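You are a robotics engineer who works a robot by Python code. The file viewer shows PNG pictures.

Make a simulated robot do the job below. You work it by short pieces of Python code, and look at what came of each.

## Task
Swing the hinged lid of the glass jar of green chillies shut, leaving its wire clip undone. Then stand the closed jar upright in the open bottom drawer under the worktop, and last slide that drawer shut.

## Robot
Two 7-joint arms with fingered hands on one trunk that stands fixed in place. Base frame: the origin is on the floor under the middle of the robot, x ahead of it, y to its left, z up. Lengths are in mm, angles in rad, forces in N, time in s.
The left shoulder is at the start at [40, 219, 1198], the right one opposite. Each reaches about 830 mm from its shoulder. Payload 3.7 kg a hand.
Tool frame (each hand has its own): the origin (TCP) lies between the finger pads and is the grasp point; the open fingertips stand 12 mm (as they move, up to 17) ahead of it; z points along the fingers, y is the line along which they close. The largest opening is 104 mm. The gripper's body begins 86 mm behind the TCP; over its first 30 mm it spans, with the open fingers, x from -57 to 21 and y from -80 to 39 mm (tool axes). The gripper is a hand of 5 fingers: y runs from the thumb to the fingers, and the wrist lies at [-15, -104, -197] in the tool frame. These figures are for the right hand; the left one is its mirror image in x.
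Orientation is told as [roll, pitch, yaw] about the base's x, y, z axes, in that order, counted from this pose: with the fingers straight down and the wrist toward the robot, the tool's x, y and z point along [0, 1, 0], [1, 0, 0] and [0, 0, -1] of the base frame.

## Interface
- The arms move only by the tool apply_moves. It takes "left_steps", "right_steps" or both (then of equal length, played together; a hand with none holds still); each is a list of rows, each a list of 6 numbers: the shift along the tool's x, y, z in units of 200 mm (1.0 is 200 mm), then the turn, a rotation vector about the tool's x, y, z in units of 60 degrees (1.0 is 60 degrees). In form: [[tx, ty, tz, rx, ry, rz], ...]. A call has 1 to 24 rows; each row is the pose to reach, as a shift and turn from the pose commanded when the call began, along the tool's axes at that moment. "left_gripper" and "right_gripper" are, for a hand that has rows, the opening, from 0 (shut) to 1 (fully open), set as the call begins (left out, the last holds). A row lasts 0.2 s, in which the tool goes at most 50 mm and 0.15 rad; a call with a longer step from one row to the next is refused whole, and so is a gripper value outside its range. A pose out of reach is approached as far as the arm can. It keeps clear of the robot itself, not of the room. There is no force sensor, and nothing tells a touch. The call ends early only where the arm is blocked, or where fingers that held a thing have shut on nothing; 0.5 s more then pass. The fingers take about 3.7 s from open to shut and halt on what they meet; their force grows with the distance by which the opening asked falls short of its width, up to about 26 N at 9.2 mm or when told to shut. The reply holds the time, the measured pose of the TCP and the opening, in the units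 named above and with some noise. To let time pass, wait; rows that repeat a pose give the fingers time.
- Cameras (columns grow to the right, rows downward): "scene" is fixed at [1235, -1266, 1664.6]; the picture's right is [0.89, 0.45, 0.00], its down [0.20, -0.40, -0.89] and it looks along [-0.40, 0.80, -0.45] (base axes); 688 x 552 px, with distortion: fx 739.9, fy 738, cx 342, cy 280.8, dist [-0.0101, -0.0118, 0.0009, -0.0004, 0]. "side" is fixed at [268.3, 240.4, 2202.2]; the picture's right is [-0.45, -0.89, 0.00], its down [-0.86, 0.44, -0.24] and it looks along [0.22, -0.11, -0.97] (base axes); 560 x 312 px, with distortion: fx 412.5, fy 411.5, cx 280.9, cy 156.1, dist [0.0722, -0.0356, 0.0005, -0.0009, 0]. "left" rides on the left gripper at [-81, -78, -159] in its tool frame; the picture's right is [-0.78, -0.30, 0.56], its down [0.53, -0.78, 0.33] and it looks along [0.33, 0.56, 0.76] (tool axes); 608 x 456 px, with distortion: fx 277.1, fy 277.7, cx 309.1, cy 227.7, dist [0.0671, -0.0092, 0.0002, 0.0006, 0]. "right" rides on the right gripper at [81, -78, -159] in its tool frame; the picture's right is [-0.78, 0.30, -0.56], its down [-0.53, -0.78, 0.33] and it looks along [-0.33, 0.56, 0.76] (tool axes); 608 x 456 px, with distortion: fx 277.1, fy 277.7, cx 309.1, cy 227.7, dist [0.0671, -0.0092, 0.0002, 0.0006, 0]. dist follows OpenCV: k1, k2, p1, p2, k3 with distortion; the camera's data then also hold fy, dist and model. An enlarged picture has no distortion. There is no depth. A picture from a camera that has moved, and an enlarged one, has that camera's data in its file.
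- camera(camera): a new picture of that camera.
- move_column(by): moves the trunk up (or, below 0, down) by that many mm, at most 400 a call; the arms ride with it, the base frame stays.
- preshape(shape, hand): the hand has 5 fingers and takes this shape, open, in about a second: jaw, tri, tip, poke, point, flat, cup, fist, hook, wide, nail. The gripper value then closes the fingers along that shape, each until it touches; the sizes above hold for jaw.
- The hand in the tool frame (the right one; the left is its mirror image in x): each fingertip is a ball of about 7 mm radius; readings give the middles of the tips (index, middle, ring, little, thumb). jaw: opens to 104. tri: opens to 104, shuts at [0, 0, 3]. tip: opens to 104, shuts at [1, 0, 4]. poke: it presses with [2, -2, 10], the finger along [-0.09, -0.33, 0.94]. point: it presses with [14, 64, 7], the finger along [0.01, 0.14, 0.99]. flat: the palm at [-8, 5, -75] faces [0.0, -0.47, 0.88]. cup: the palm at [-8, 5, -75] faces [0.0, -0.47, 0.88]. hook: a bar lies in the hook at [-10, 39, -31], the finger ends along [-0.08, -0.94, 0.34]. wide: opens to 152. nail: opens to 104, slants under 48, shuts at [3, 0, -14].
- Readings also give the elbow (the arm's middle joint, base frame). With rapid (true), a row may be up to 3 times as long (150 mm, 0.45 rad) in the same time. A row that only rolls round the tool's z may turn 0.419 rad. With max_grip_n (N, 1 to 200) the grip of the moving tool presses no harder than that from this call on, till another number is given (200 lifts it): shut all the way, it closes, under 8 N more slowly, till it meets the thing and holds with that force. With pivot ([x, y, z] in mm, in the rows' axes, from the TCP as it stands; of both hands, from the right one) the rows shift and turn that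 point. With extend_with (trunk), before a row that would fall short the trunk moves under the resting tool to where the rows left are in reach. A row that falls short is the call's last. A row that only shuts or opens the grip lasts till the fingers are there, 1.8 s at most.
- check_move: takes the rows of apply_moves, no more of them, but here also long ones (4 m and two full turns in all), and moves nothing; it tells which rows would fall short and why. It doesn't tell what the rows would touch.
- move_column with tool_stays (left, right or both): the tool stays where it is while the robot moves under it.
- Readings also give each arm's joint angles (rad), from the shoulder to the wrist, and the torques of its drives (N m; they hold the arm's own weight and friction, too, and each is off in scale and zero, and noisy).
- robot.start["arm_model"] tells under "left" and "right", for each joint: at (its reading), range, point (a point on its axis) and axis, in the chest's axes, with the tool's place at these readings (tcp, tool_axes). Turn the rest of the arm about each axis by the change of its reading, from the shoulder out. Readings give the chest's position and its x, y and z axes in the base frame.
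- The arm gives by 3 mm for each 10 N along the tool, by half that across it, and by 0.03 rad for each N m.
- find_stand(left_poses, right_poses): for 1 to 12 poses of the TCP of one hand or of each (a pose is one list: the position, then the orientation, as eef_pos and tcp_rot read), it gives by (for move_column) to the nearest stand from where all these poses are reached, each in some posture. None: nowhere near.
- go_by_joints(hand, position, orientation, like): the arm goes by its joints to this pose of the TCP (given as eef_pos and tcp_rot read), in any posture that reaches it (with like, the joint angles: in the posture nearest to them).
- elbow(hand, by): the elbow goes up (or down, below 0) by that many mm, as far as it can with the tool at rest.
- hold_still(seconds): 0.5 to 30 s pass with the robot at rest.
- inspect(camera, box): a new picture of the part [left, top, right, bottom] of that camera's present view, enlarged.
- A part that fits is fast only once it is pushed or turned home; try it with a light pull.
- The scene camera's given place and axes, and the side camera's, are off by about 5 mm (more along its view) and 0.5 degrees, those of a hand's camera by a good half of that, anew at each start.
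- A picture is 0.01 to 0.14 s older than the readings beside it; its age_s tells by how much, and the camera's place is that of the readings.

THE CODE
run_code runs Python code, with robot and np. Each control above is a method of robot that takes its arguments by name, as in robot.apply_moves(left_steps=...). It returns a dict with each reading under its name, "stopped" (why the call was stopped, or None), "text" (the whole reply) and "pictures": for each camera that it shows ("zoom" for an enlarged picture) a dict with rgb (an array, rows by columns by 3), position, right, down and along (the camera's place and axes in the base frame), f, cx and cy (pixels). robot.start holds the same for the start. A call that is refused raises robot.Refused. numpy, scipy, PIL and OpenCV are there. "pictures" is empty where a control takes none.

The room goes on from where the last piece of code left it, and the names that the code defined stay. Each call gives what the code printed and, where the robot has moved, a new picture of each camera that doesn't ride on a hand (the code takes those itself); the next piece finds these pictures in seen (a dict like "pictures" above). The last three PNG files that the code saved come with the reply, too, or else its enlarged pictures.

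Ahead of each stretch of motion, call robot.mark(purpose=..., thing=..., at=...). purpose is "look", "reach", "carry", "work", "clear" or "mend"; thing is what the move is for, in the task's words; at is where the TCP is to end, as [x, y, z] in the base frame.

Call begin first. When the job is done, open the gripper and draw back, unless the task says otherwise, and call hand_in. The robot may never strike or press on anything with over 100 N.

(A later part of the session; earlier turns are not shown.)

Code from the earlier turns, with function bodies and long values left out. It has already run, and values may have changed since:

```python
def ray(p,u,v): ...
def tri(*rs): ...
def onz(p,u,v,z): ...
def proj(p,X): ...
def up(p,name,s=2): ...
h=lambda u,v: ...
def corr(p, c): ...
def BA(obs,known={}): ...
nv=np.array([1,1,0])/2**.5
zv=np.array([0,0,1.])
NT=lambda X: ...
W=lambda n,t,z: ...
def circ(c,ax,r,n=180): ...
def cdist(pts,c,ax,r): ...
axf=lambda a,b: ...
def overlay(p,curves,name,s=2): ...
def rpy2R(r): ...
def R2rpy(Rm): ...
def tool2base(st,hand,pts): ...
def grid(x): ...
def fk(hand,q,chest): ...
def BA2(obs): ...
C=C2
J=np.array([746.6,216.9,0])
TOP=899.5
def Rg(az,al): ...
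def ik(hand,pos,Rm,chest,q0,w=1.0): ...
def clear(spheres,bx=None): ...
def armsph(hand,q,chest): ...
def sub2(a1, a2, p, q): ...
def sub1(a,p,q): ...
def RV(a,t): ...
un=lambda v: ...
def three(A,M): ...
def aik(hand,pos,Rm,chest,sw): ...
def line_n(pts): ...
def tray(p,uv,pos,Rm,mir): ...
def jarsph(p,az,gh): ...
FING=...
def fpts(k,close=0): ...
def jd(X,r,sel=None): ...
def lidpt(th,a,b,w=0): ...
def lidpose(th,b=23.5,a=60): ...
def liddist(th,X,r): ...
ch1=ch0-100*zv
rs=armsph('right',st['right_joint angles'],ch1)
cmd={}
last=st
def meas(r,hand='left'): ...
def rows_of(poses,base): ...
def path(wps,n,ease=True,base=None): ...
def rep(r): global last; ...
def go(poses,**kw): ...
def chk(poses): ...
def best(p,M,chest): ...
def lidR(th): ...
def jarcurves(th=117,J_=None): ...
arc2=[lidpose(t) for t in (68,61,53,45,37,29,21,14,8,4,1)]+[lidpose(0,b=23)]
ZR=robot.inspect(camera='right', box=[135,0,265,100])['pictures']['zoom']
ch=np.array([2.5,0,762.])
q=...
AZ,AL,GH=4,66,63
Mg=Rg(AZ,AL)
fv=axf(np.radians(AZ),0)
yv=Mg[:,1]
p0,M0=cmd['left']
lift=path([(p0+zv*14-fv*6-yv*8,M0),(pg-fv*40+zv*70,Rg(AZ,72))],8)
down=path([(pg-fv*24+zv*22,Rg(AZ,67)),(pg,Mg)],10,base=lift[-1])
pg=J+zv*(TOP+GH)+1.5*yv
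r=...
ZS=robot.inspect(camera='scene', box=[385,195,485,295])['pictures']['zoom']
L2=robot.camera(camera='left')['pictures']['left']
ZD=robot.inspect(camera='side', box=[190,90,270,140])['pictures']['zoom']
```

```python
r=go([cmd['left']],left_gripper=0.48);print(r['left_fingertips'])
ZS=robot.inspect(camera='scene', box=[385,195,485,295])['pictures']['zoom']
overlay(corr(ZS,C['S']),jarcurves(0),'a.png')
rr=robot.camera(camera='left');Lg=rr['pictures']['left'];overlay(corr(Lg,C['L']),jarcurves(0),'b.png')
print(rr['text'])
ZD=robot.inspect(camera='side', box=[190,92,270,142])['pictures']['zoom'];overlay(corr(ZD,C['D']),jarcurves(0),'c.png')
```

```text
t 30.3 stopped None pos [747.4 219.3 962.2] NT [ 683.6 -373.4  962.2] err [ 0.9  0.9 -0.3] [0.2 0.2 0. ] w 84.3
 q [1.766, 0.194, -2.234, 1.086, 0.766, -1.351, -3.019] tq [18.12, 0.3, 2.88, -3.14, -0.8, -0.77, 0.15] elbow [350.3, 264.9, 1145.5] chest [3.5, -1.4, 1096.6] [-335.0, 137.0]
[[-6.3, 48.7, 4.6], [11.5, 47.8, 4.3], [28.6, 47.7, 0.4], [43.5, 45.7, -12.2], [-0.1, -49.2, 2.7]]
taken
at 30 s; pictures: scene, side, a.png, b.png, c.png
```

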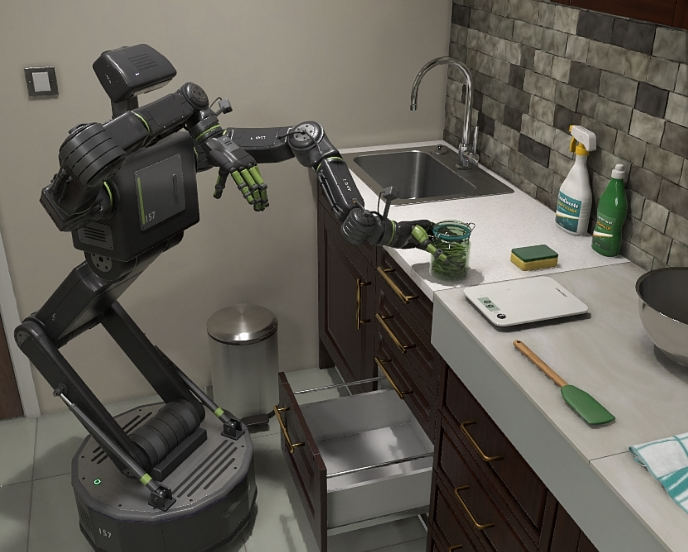

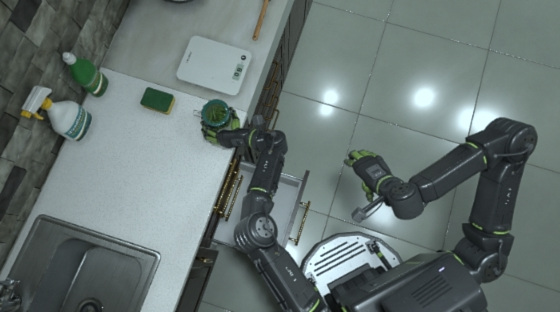

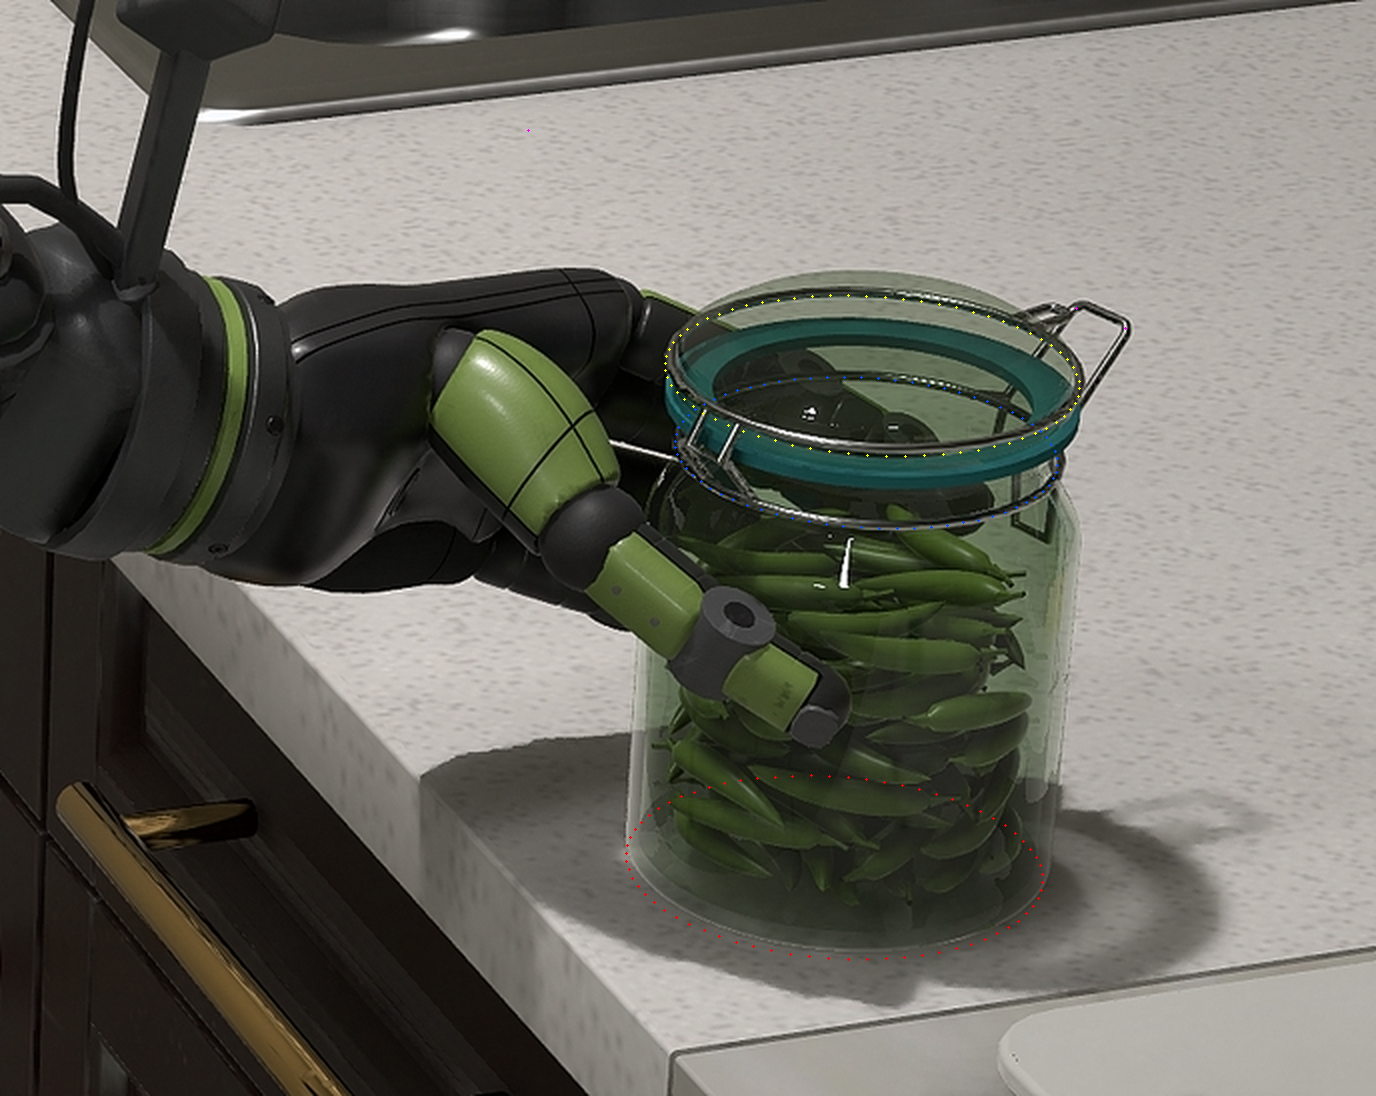

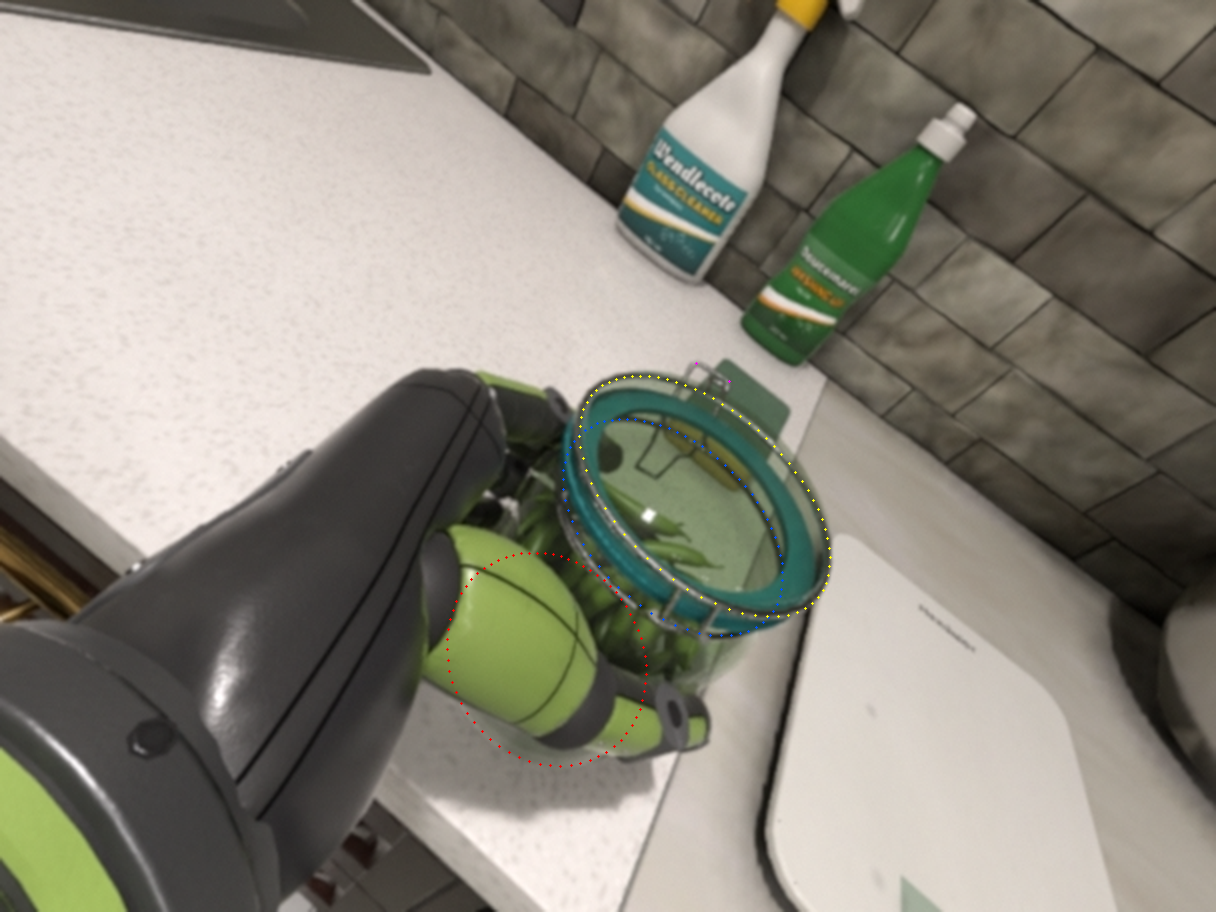

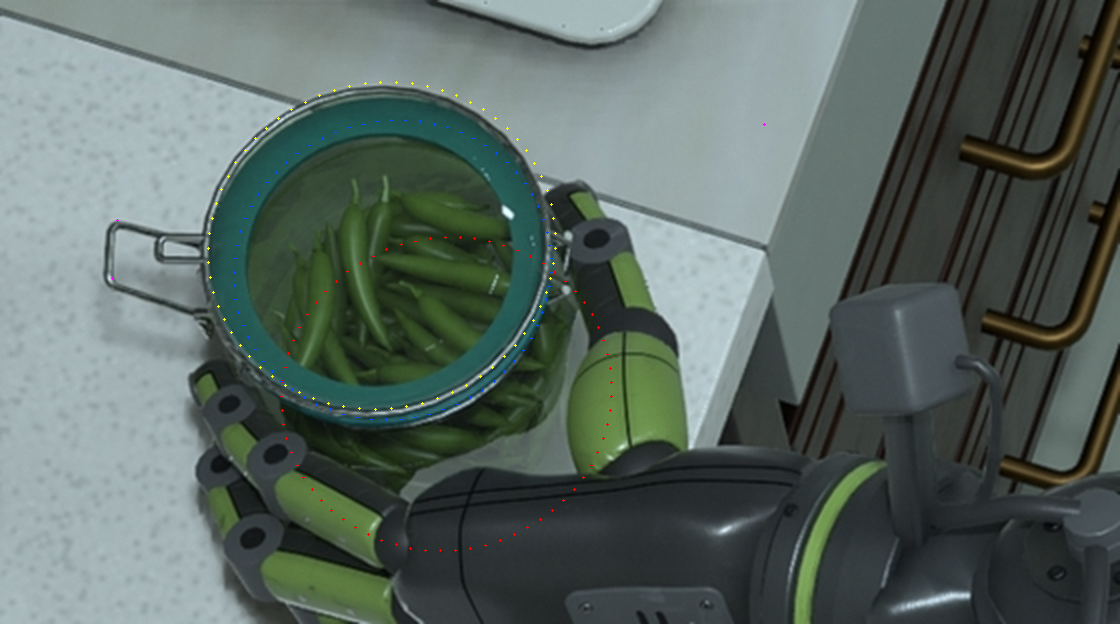

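```python
liftj=path([(pg+zv*14-nv*2,Rg(3,AL)),(pg+zv*30-nv*14,Rg(0,AL))],7)
carry=path([(W(580,-350,995),Rg(-14,AL)),(W(515,-325,960),Rg(-32,AL)),(W(502,-305,870),Rg(-47,AL)),(W(505,-300,775),Rg(-56,AL))],20,base=liftj[-1])
for p,M in (liftj+carry)[::2]:
    b=best(p,M,ch1);az=np.degrees(np.arctan2(M[1,2],M[0,2]));sp=armsph('left',b[2],ch1)
    print(NT(p),round(az),b,clear(sp+jarsph(p,az,GH)),'right',round(min(np.linalg.norm(a[1]-c[1])-a[2]-c[2] for a in sp for c in rs)))
chk((liftj+carry)[::2])
robot.mark(purpose='carry',thing='closed glass jar of green chillies',at=W(555,-308,246).tolist())
r=go(liftj);print(r['left_fingertips'])
def heldcurves(r):
    p,M=meas(r);p0=np.array([747.4,219.3,962.2]);return [(c+np.array([-.8,1.6,0])-p0)@Mg@M.T+p for c in jarcurves(0)[:3]]
ZS=robot.inspect(camera='scene', box=[385,190,485,290])['pictures']['zoom']
overlay(corr(ZS,C['S']),heldcurves(r),'a.png')
L3=robot.camera(camera='left')['pictures']['left'];overlay(corr(L3,C['L']),heldcurves(r),'b.png')
```

```text
[ 682.2 -373.4  964.9] 4 (0.07, 39, [1.85, 0.1, -2.46, 1.07, 0.95, -1.24, -2.93]) (2, 'jar', 'top') right 154
[ 680.4 -373.4  976.1] 3 (0.06, 39, [1.88, 0.11, -2.46, 1.1, 0.96, -1.24, -2.94]) (13, 'jar', 'top') right 152
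[ 673.8 -373.4  987.5] 1 (0.07, 39, [1.92, 0.13, -2.46, 1.17, 0.94, -1.23, -2.94]) (25, 'jar', 'top') right 148
[ 668.3 -373.4  992.5] 0 (0.07, 39, [1.94, 0.14, -2.46, 1.21, 0.94, -1.23, -2.93]) (30, 'jar', 'top') right 145
[ 644.9 -367.9  993.9] -3 (0.11, 42, [1.98, 0.2, -2.42, 1.36, 0.86, -1.27, -2.89]) (31, 'jar', 'top') right 129
[ 602.9 -357.   994.9] -10 (0.17, 45, [2.03, 0.28, -2.38, 1.6, 0.75, -1.31, -2.83]) (32, 'jar', 'top') right 105
[ 568.3 -346.2  993.9] -17 (0.19, 48, [2.06, 0.36, -2.36, 1.78, 0.64, -1.33, -2.81]) (43, 'jar', 'top') right 104
[ 536.9 -336.   981.7] -24 (0.2, 51, [2.04, 0.43, -2.34, 1.93, 0.51, -1.32, -2.8]) (52, 'ring', 'top') right 114
[ 515.9 -325.8  961.7] -31 (0.19, 54, [1.99, 0.52, -2.35, 2.02, 0.34, -1.28, -2.81]) (43, 'ring', 'top') right 136
[ 506.6 -314.6  928.3] -38 (0.18, 57, [1.9, 0.62, -2.36, 2.06, 0.13, -1.21, -2.83]) (39, 'ring', 'top') right 154
[ 502.1 -306.   881.6] -45 (0.18, 57, [1.78, 0.68, -2.39, 2.02, -0.11, -1.1, -2.79]) (37, 'mid', 'top') right 184
[ 502.7 -303.2  839.1] -50 (0.21, 60, [1.61, 0.74, -2.32, 1.92, -0.3, -0.99, -2.79]) (34, 'mid', 'top') right 217
[ 504.1 -301.   796.5] -54 (0.28, 60, [1.48, 0.75, -2.29, 1.8, -0.47, -0.89, -2.72]) (20, 'mid', 'h1') right 252
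[ 505. -300.  775.] -56 (0.3, 60, [1.41, 0.75, -2.26, 1.73, -0.57, -0.84, -2.68]) (17, 'mid', 'h1') right 269
every row is in reach
left fingertips at the last pose, as now bent (base frame): [[612.0, 167.0, 779.0], [609.0, 172.0, 763.0], [602.0, 181.0, 749.0], [591.0, 195.0, 741.0], [530.0, 115.0, 774.0]]
t 32.2 stopped None pos [736.6 209.3 992.3] NT [ 668.9 -372.9  992.3] err [ 0.   0.8 -0.2] [-0.1 -0.1 -0.2] w 84.2
 q [1.873, 0.236, -2.269, 1.23, 0.785, -1.326, -3.005] tq [21.18, -0.2, 4.29, -4.27, -1.78, -0.98, 0.29] elbow [342.0, 279.9, 1179.0] chest [3.3, -0.3, 1096.8] [-335.0, 137.0]
[[-6.3, 48.7, 4.6], [11.5, 47.8, 4.3], [28.0, 48.4, -0.2], [43.5, 45.7, -12.2], [1.3, -49.3, 2.1]]
at 32 s; pictures: scene, side, a.png, b.png
```

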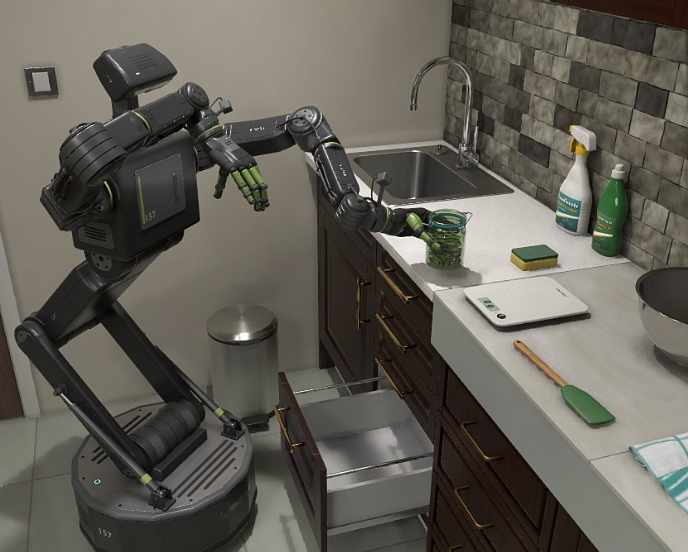

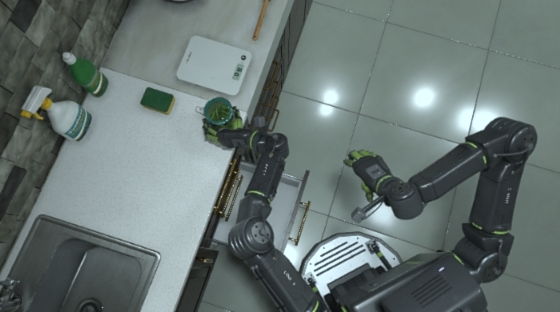

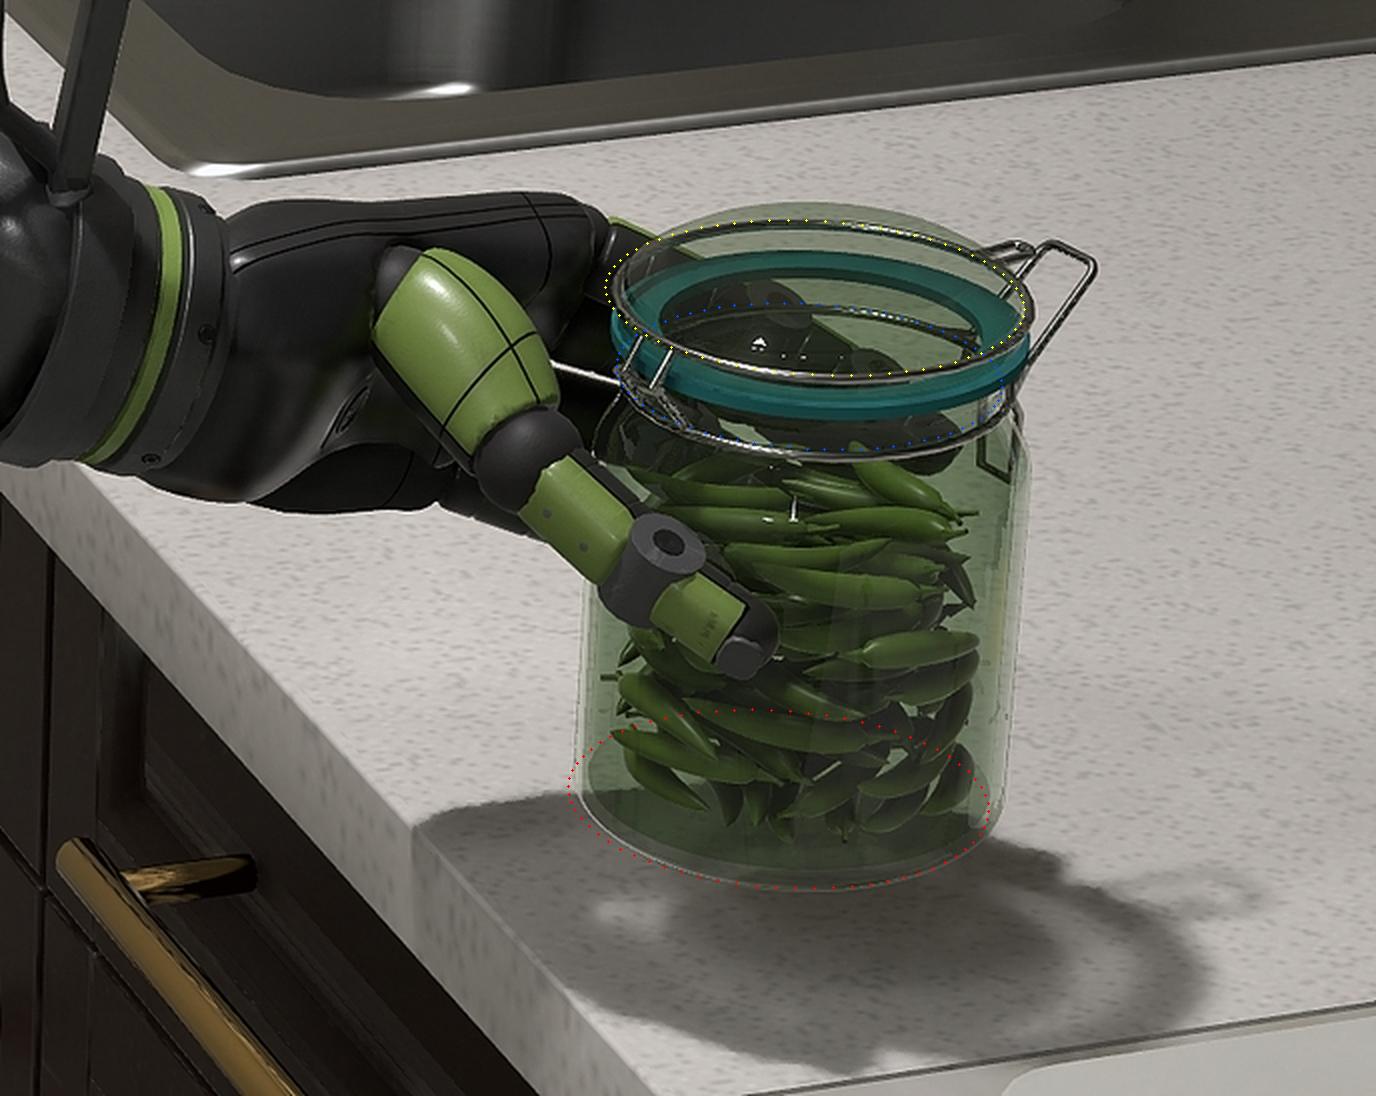

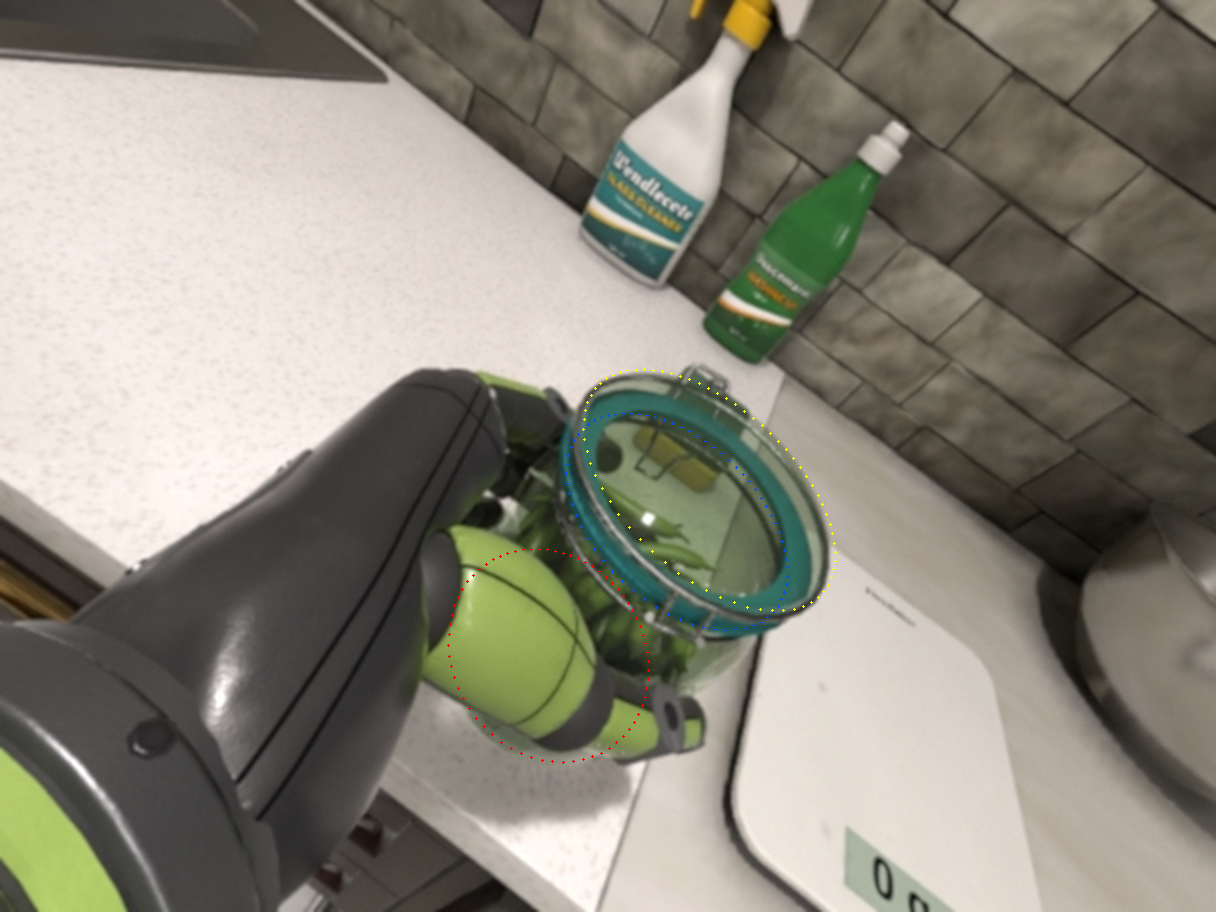

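```python
carry=path([(W(580,-350,995),Rg(-14,AL)),(W(512,-325,960),Rg(-32,AL)),(W(497,-305,870),Rg(-47,AL)),(W(497,-300,775),Rg(-56,AL))],21)
r=go(carry);print(r['left_fingertips'])
chn=np.array(r['chest position']);qn=r['left_joint angles']
for dz in range(0,-340,-67):
    print(dz,clear(armsph('left',qn,chn+zv*dz)+jarsph(cmd['left'][0]+zv*dz,-56,GH)),clear(armsph('right',r['right_joint angles'],chn+zv*dz)))
L4=robot.camera(camera='left')['pictures']['left'];overlay(corr(L4,C['L']),heldcurves(r),'b.png')
R4=robot.camera(camera='right')['pictures']['right'];overlay(corr(R4,C['R']),heldcurves(r),'c.png')
```

```text
t 37.4 stopped None pos [562.8 138.7 773. ] NT [ 496.  -299.9  773. ] err [-0.8 -0.6 -2. ] [-0.1  0.1  0.2] w 82.9
 q [1.449, 0.721, -2.332, 1.766, -0.559, -0.899, -2.644] tq [15.13, -0.63, 6.13, 0.55, -1.02, -1.44, 0.26] elbow [284.9, 415.4, 1053.8] chest [3.5, 0.5, 1098.1] [-335.0, 137.0]
[[-5.0, 48.1, 4.3], [12.3, 48.2, 3.6], [27.4, 47.6, -1.1], [43.5, 45.7, -12.2], [-0.4, -49.2, 2.7]]
0 (28, 'mid', 'h1') (393, 'idx', 'top')
-67 (45, 'lit', 'h2') (363, 'idx', 'top')
-134 (28, 'mid', 'h2') (344, 'idx', 'top')
-201 (50, 'lit', 'h3') (337, 'idx', 'top')
-268 (28, 'mid', 'h3') (335, 'idx', 'h1')
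-335 (42, 'jar', 'rwall') (334, 'idx', 'h1')
at 37 s; pictures: scene, side, b.png, c.png
```

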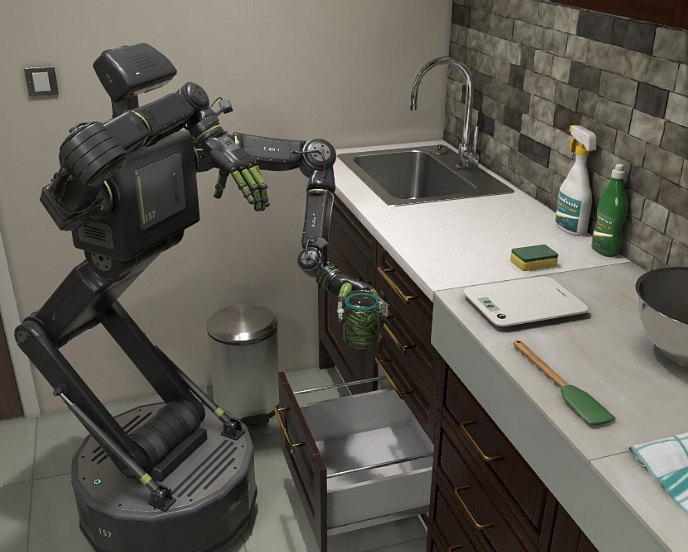

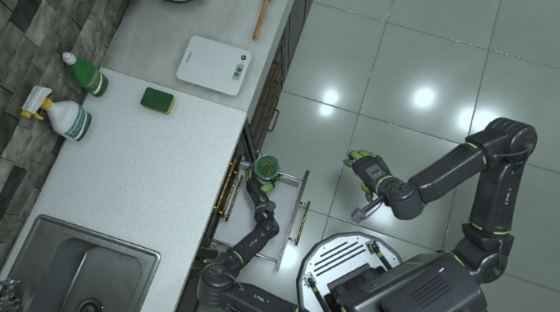

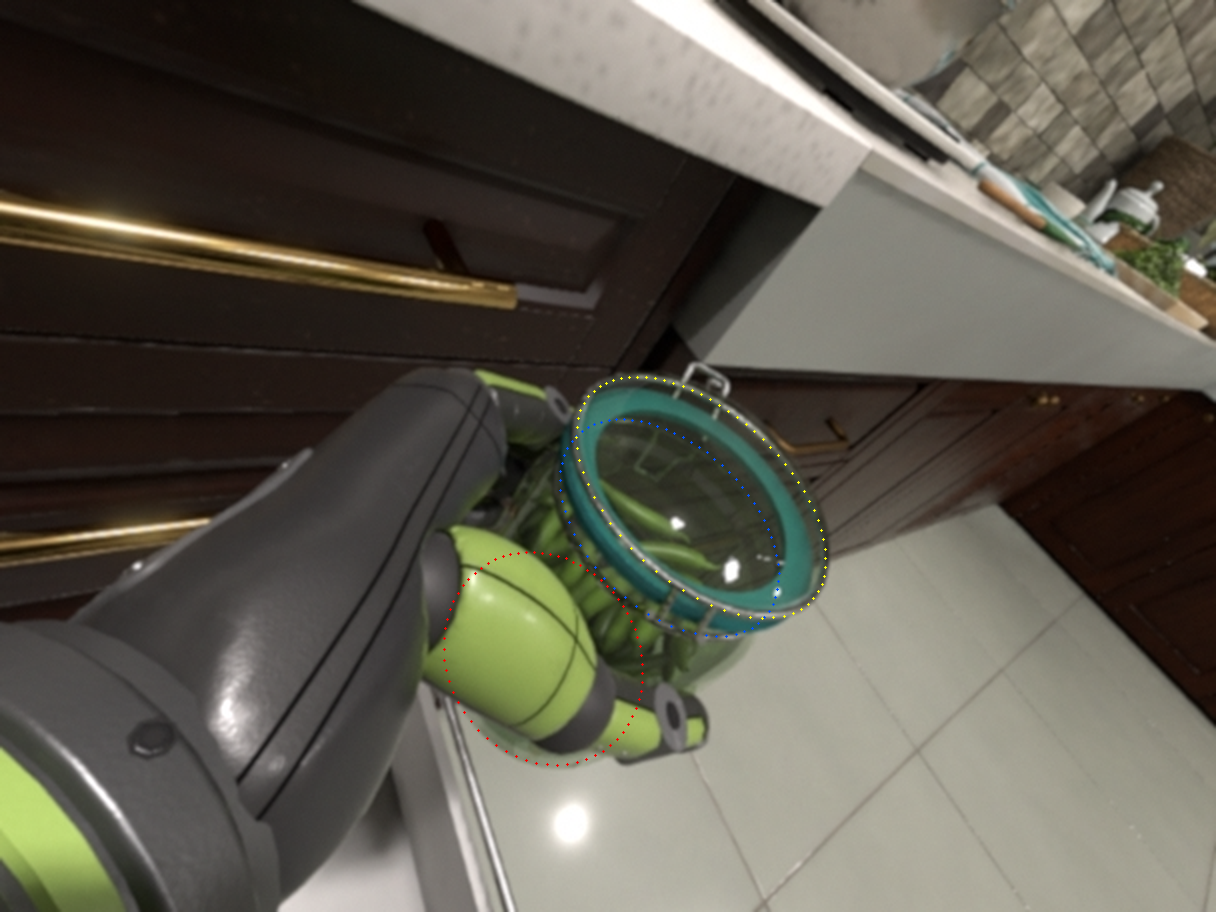

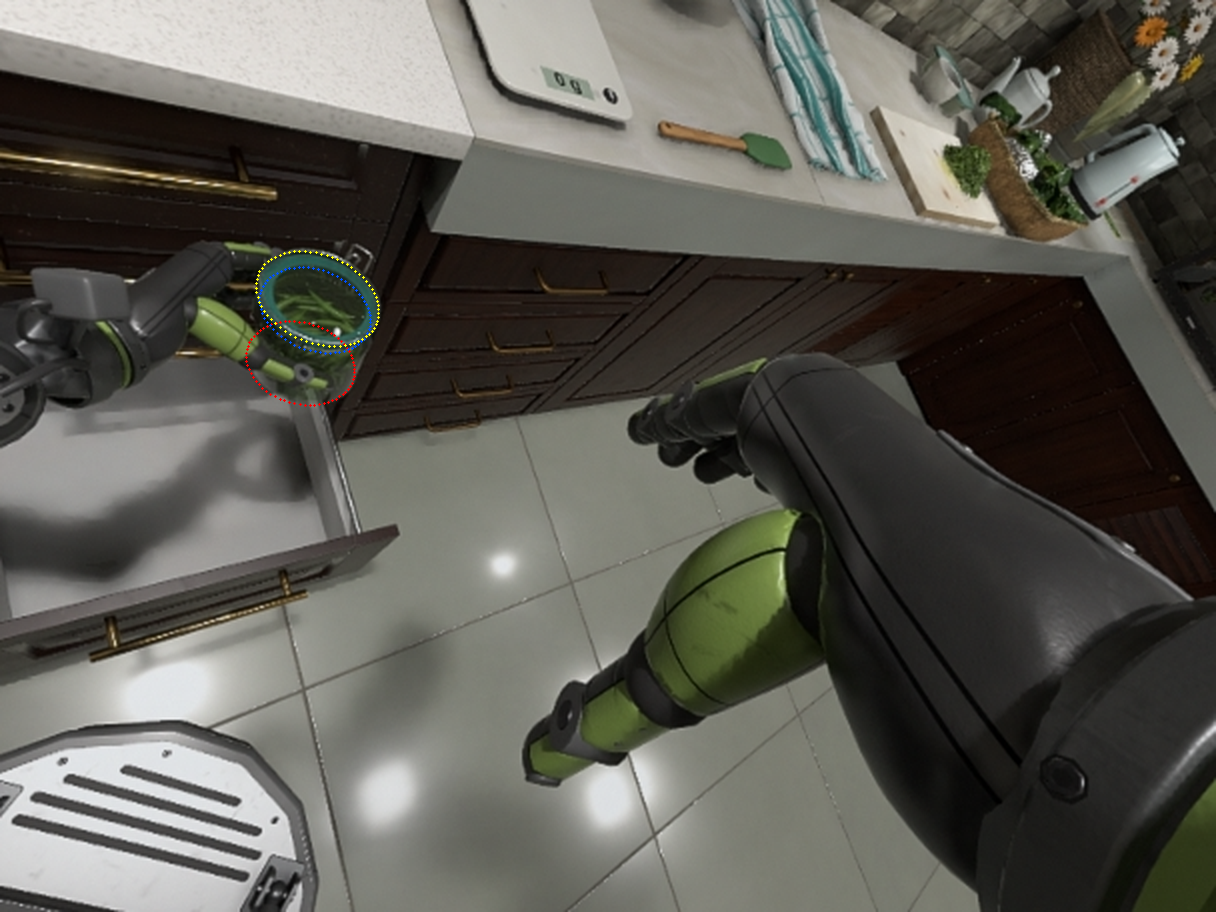

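```python
z0=last['chest position'][2]
r=robot.move_column(by=-335)
cmd['left']=(cmd['left'][0]+zv*(r['chest position'][2]-z0),cmd['left'][1]);rep(r);print(r['chest axes'])
ch=np.array(r['chest position'])
L5=robot.camera(camera='left')['pictures']['left']
def seg(a,b,n=40): return np.linspace(W(*a),W(*b),n)
def drawercurves(zf=183): return [np.vstack([seg((386,-375.5,zf),(765,-375.5,zf)),seg((386,-16.5,zf),(765,-16.5,zf)),seg((767,-375.5,zf),(767,-16.5,zf))]),np.vstack([seg((370,-382,371),(654,-382,371)),seg((370,-9,371),(654,-9,371))])]
overlay(corr(L5,C['L']),heldcurves(r)+drawercurves(),'b.png')
R5=robot.inspect(camera='right',box=[0,0,280,280])['pictures']['zoom'];overlay(corr(R5,C['R']),heldcurves(r)+drawercurves(),'c.png')
Z5=robot.inspect(camera='scene', box=[260,350,460,552])['pictures']['zoom'];overlay(corr(Z5,C['S']),heldcurves(r)+drawercurves(),'a.png')
```

```text
t 41.9 stopped None pos [563.1 138.6 440.9] NT [ 496.2 -300.2  440.9] err [-0.5 -0.7  1.6] [-0.1  0.1  0.2] w 82.6
 q [1.452, 0.719, -2.332, 1.766, -0.553, -0.897, -2.646] tq [14.81, -0.7, 6.33, 0.39, -1.21, -1.49, 0.28] elbow [287.8, 416.8, 721.6] chest [1.2, 0.2, 762.4] [0.0, 471.0]
[[1.0, 0.0, -0.0013], [0.0, 1.0, -0.0008], [0.0013, 0.0008, 1.0]]
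at 42 s; pictures: scene, side, b.png, c.png, a.png
```

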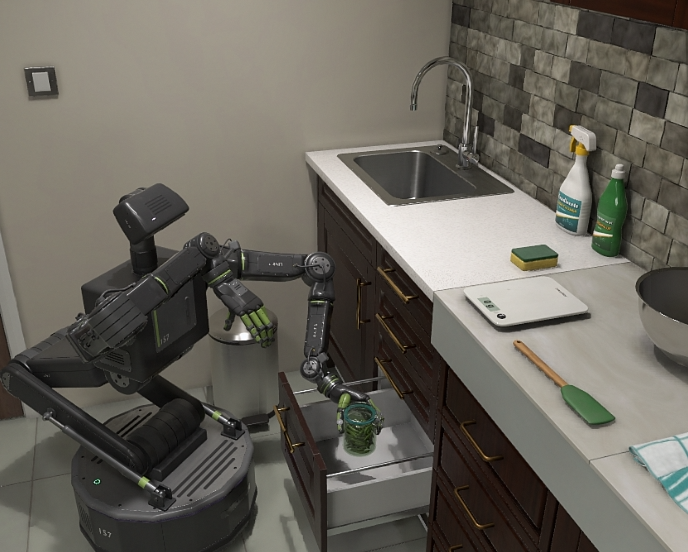

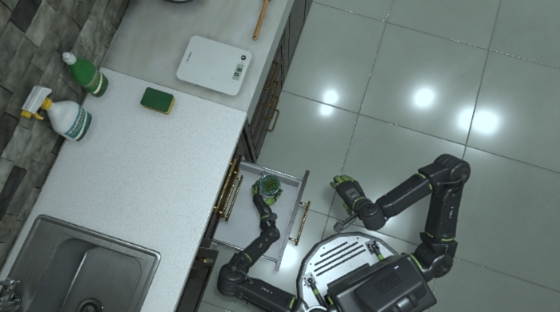

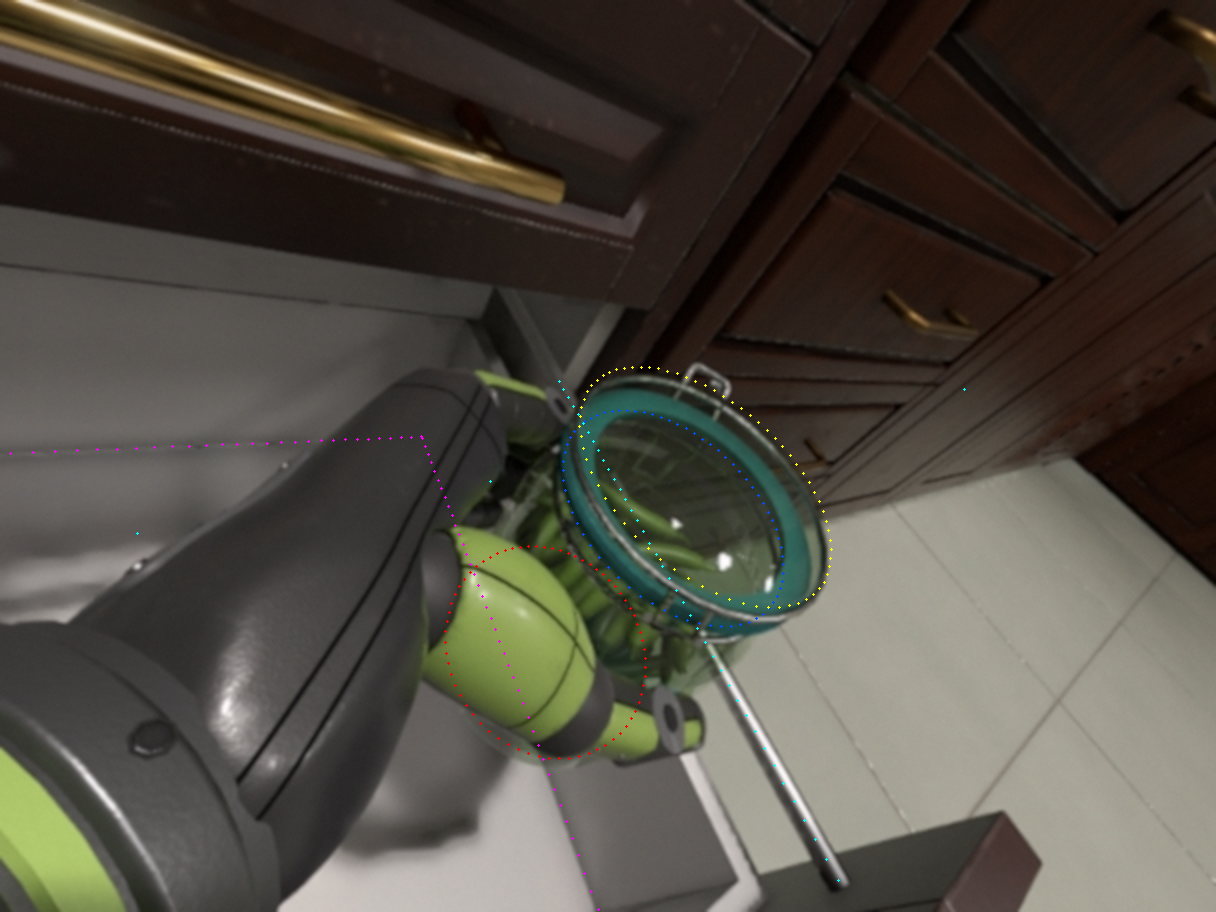

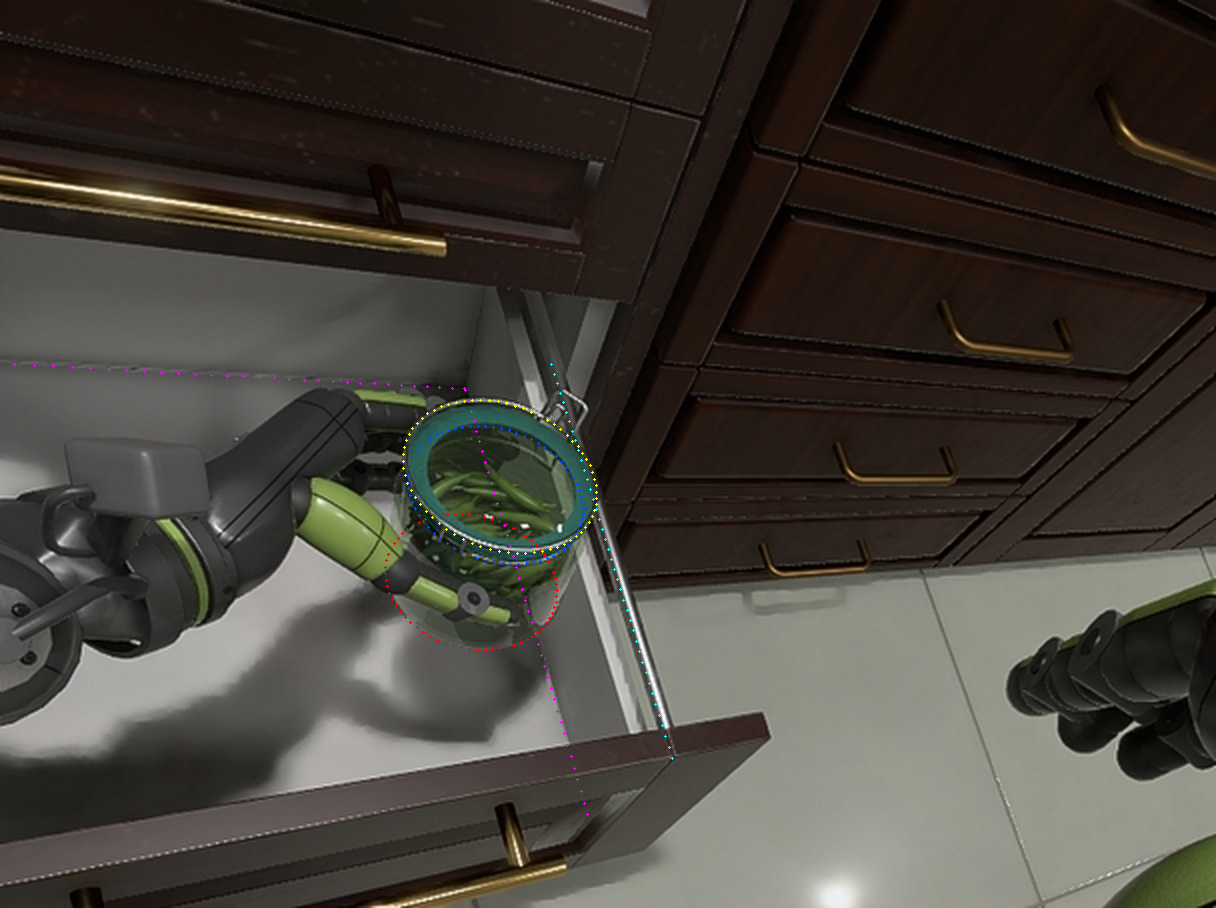

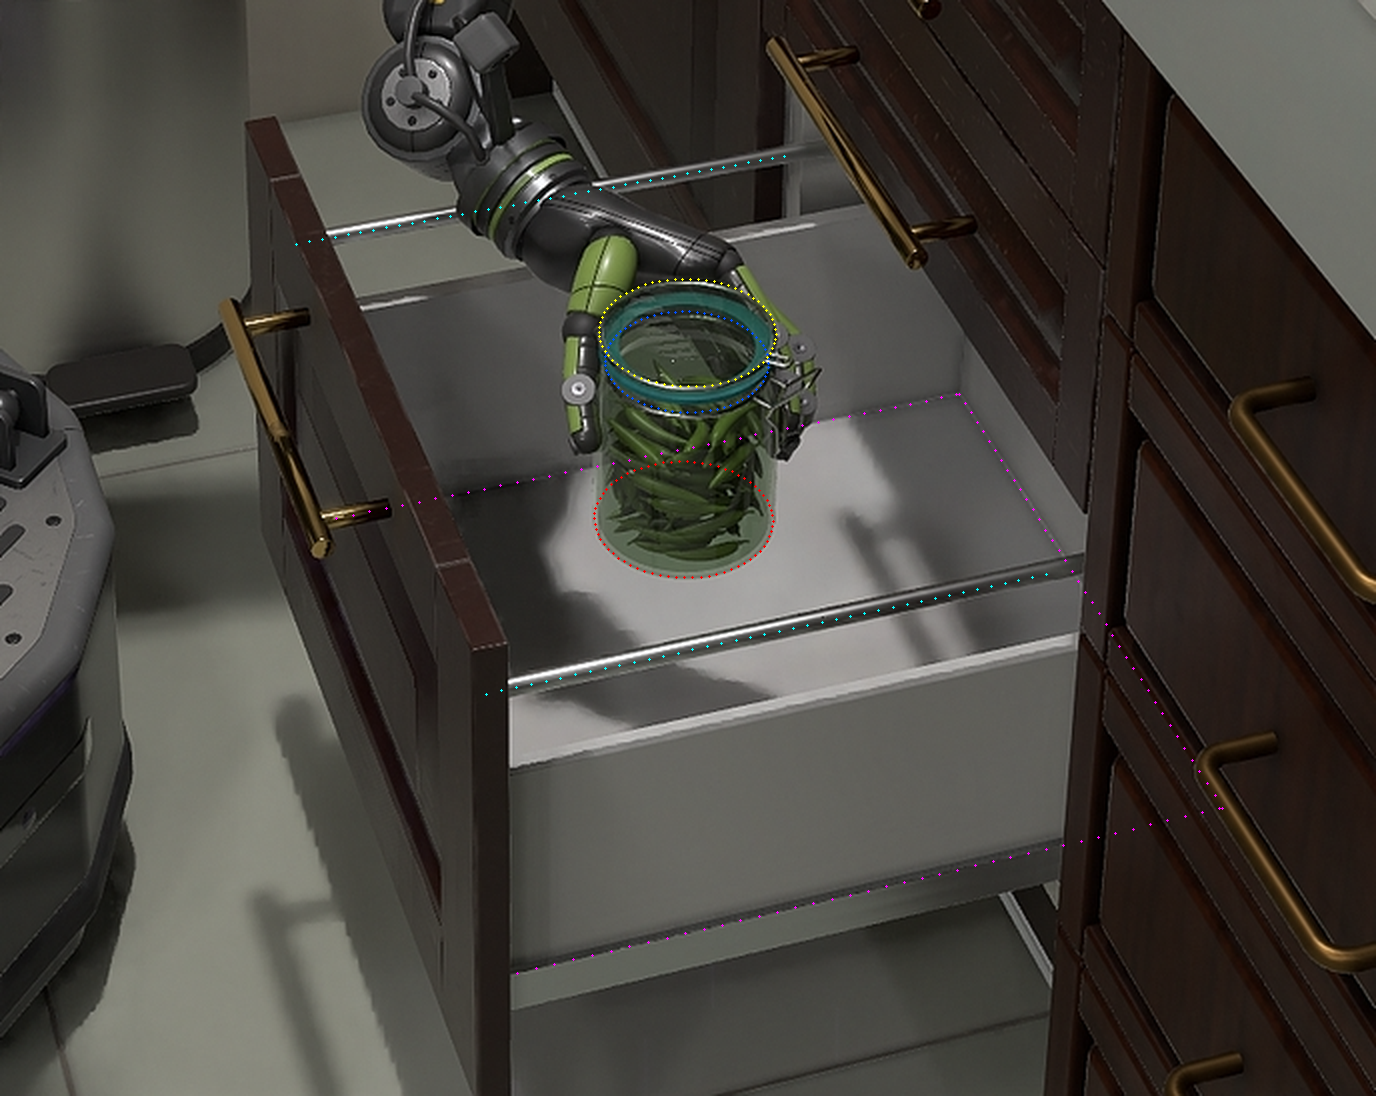

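```python
cmd['left']=(W(497,-300,440),cmd['left'][1])
def azof(M): return np.degrees(np.arctan2(M[1,2],M[0,2]))
def q_at(p,M,c,sw): 
    o=[q for q in aik('left',p,M,c,np.radians(sw)) if q[5]<0];return o[0] if o else None
Mp=Rg(-47,AL)
des=path([(W(538,-303,385),Rg(-52,AL)),(W(556,-308,325),Rg(-48,AL)),(W(557,-309,280),Mp)],12)
fin=[(W(557,-309,z),Mp) for z in (270,260,252,246,243)]
for p,M in des+fin:
    print(NT(p),[(sw,None if (q:=q_at(p,M,ch,sw)) is None else (round(float(q[2]),2),round(float(q[3]),2),clear(armsph('left',q,ch)+jarsph(p,azof(M),GH)))) for sw in (50,60)])
chk(des+fin)
```

```text
[ 501.4 -300.1  435.7] [(50, (-2.46, 1.73, (40, 'jar', 'rwall'))), (60, (-2.26, 1.73, (40, 'jar', 'rwall')))]
[ 509.8 -300.5  426.9] [(50, (-2.44, 1.69, (36, 'jar', 'rwall'))), (60, (-2.25, 1.69, (36, 'jar', 'rwall')))]
[ 521.3 -301.   413. ] [(50, (-2.42, 1.62, (31, 'jar', 'rwall'))), (60, (-2.22, 1.62, (31, 'jar', 'rwall')))]
[ 531.1 -301.9  398.5] [(50, (-2.4, 1.55, (28, 'jar', 'rwall'))), (60, (-2.2, 1.55, (28, 'jar', 'rwall')))]
[ 538.7 -303.2  383.3] [(50, (-2.38, 1.48, (27, 'jar', 'rwall'))), (60, (-2.19, 1.48, (27, 'jar', 'rwall')))]
[ 545.5 -304.8  367.1] [(50, (-2.36, 1.41, (25, 'jar', 'rwall'))), (60, (-2.17, 1.41, (25, 'jar', 'rwall')))]
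[ 551.5 -306.4  350.1] [(50, (-2.35, 1.33, (24, 'jar', 'rwall'))), (60, (-2.15, 1.33, (24, 'jar', 'rwall')))]
[ 555.3 -307.6  332.8] [(50, (-2.33, 1.25, (22, 'jar', 'rwall'))), (60, (-2.14, 1.25, (22, 'jar', 'rwall')))]
[ 556.3 -308.3  315.4] [(50, (-2.32, 1.17, (22, 'jar', 'rwall'))), (60, (-2.13, 1.17, (22, 'jar', 'rwall')))]
[ 556.8 -308.8  297.9] [(50, (-2.3, 1.08, (21, 'jar', 'rwall'))), (60, (-2.12, 1.08, (21, 'jar', 'rwall')))]
[ 557. -309.  286.] [(50, (-2.3, 1.01, (21, 'jar', 'rwall'))), (60, (-2.11, 1.01, (21, 'jar', 'rwall')))]
[ 557. -309.  280.] [(50, (-2.29, 0.98, (21, 'jar', 'rwall'))), (60, (-2.11, 0.98, (21, 'jar', 'rwall')))]
[ 557. -309.  270.] [(50, (-2.28, 0.92, (21, 'jar', 'rwall'))), (60, (-2.1, 0.92, (19, 'fore', 'lwall')))]
[ 557. -309.  260.] [(50, (-2.27, 0.85, (21, 'fore', 'lwall'))), (60, (-2.09, 0.85, (14, 'fore', 'lwall')))]
[ 557. -309.  252.] [(50, (-2.27, 0.79, (18, 'fore', 'lwall'))), (60, (-2.08, 0.79, (11, 'fore', 'lwall')))]
[ 557. -309.  246.] [(50, (-2.26, 0.74, (16, 'fore', 'lwall'))), (60, (-2.08, 0.74, (9, 'fore', 'lwall')))]
[ 557. -309.  243.] [(50, (-2.26, 0.72, (15, 'fore', 'lwall'))), (60, (-2.08, 0.72, (7, 'fore', 'lwall')))]
every row is in reach
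left fingertips at the last pose, as now bent (base frame): [[651.0, 204.0, 246.0], [646.0, 209.0, 230.0], [638.0, 215.0, 217.0], [625.0, 228.0, 209.0], [577.0, 140.0, 241.0]]
at 42 s; pictures: scene, side
```

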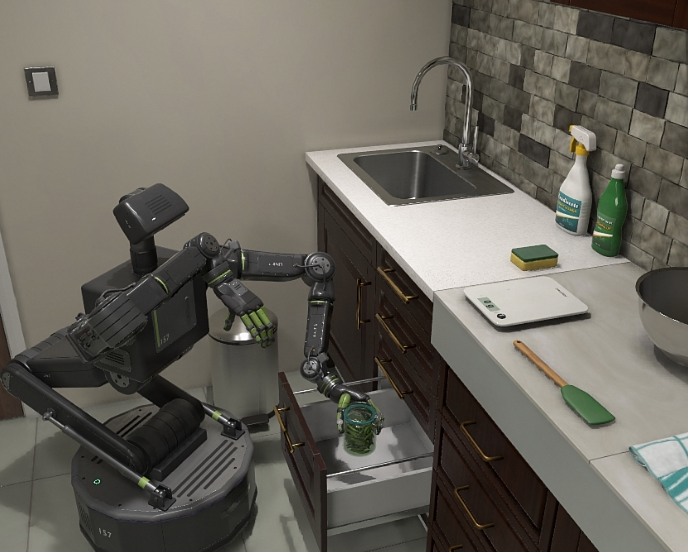

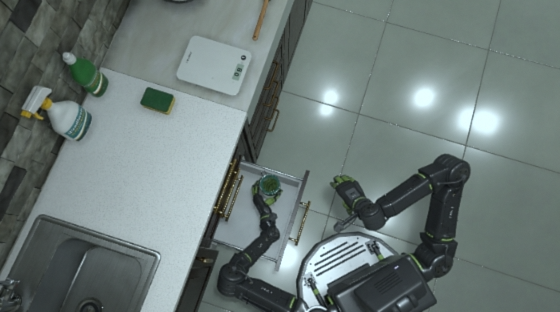

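```python
des=path([(W(538,-303,385),Rg(-52,AL)),(W(556,-310,325),Rg(-48,AL)),(W(557,-312,278),Mp)],12)
r=go(des);print(r['left_fingertips'])
def swivel(q,c):
    pts=fk('left',q,c)[2];e=un(pts[5]-pts[1]);k=un(zv-e*e[2]);d=pts[3]-pts[1];return np.degrees(np.arctan2(d@np.cross(k,e),d@k))
ch=np.array(r['chest position']);qn=r['left_joint angles']
print(swivel(qn,ch),clear(armsph('left',qn,ch)),fk('left',qn,ch)[0])
L5=robot.camera(camera='left')['pictures']['left'];overlay(corr(L5,C['L']),heldcurves(r)+drawercurves(),'b.png')
R5=robot.inspect(camera='right',box=[0,30,220,220])['pictures']['zoom'];overlay(corr(R5,C['R']),heldcurves(r)+drawercurves(),'c.png')
Z5=robot.inspect(camera='scene', box=[270,350,450,540])['pictures']['zoom'];overlay(corr(Z5,C['S']),heldcurves(r)+drawercurves(),'a.png')
```

```text
t 45.1 stopped None pos [612.6 173.9 277.6] NT [ 556.1 -310.2  277.6] err [-1.9  0.7 -0.4] [0.  0.2 0.1] w 83.1
 q [0.963, 0.44, -2.122, 0.979, -0.777, -0.789, -2.339] tq [16.46, 1.03, 4.08, -0.22, -0.64, -1.81, 0.23] elbow [273.3, 339.7, 586.9] chest [1.2, 0.0, 762.3] [0.0, 471.0]
[[-5.0, 48.1, 4.3], [10.9, 47.6, 3.7], [27.4, 47.6, -1.1], [43.5, 45.7, -12.2], [0.9, -49.8, 2.8]]
59.53399259073198 (26, 'fore', 'lwall') [612.66277148 170.99139202 279.16873437]
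at 45 s; pictures: scene, side, b.png, c.png, a.png
```

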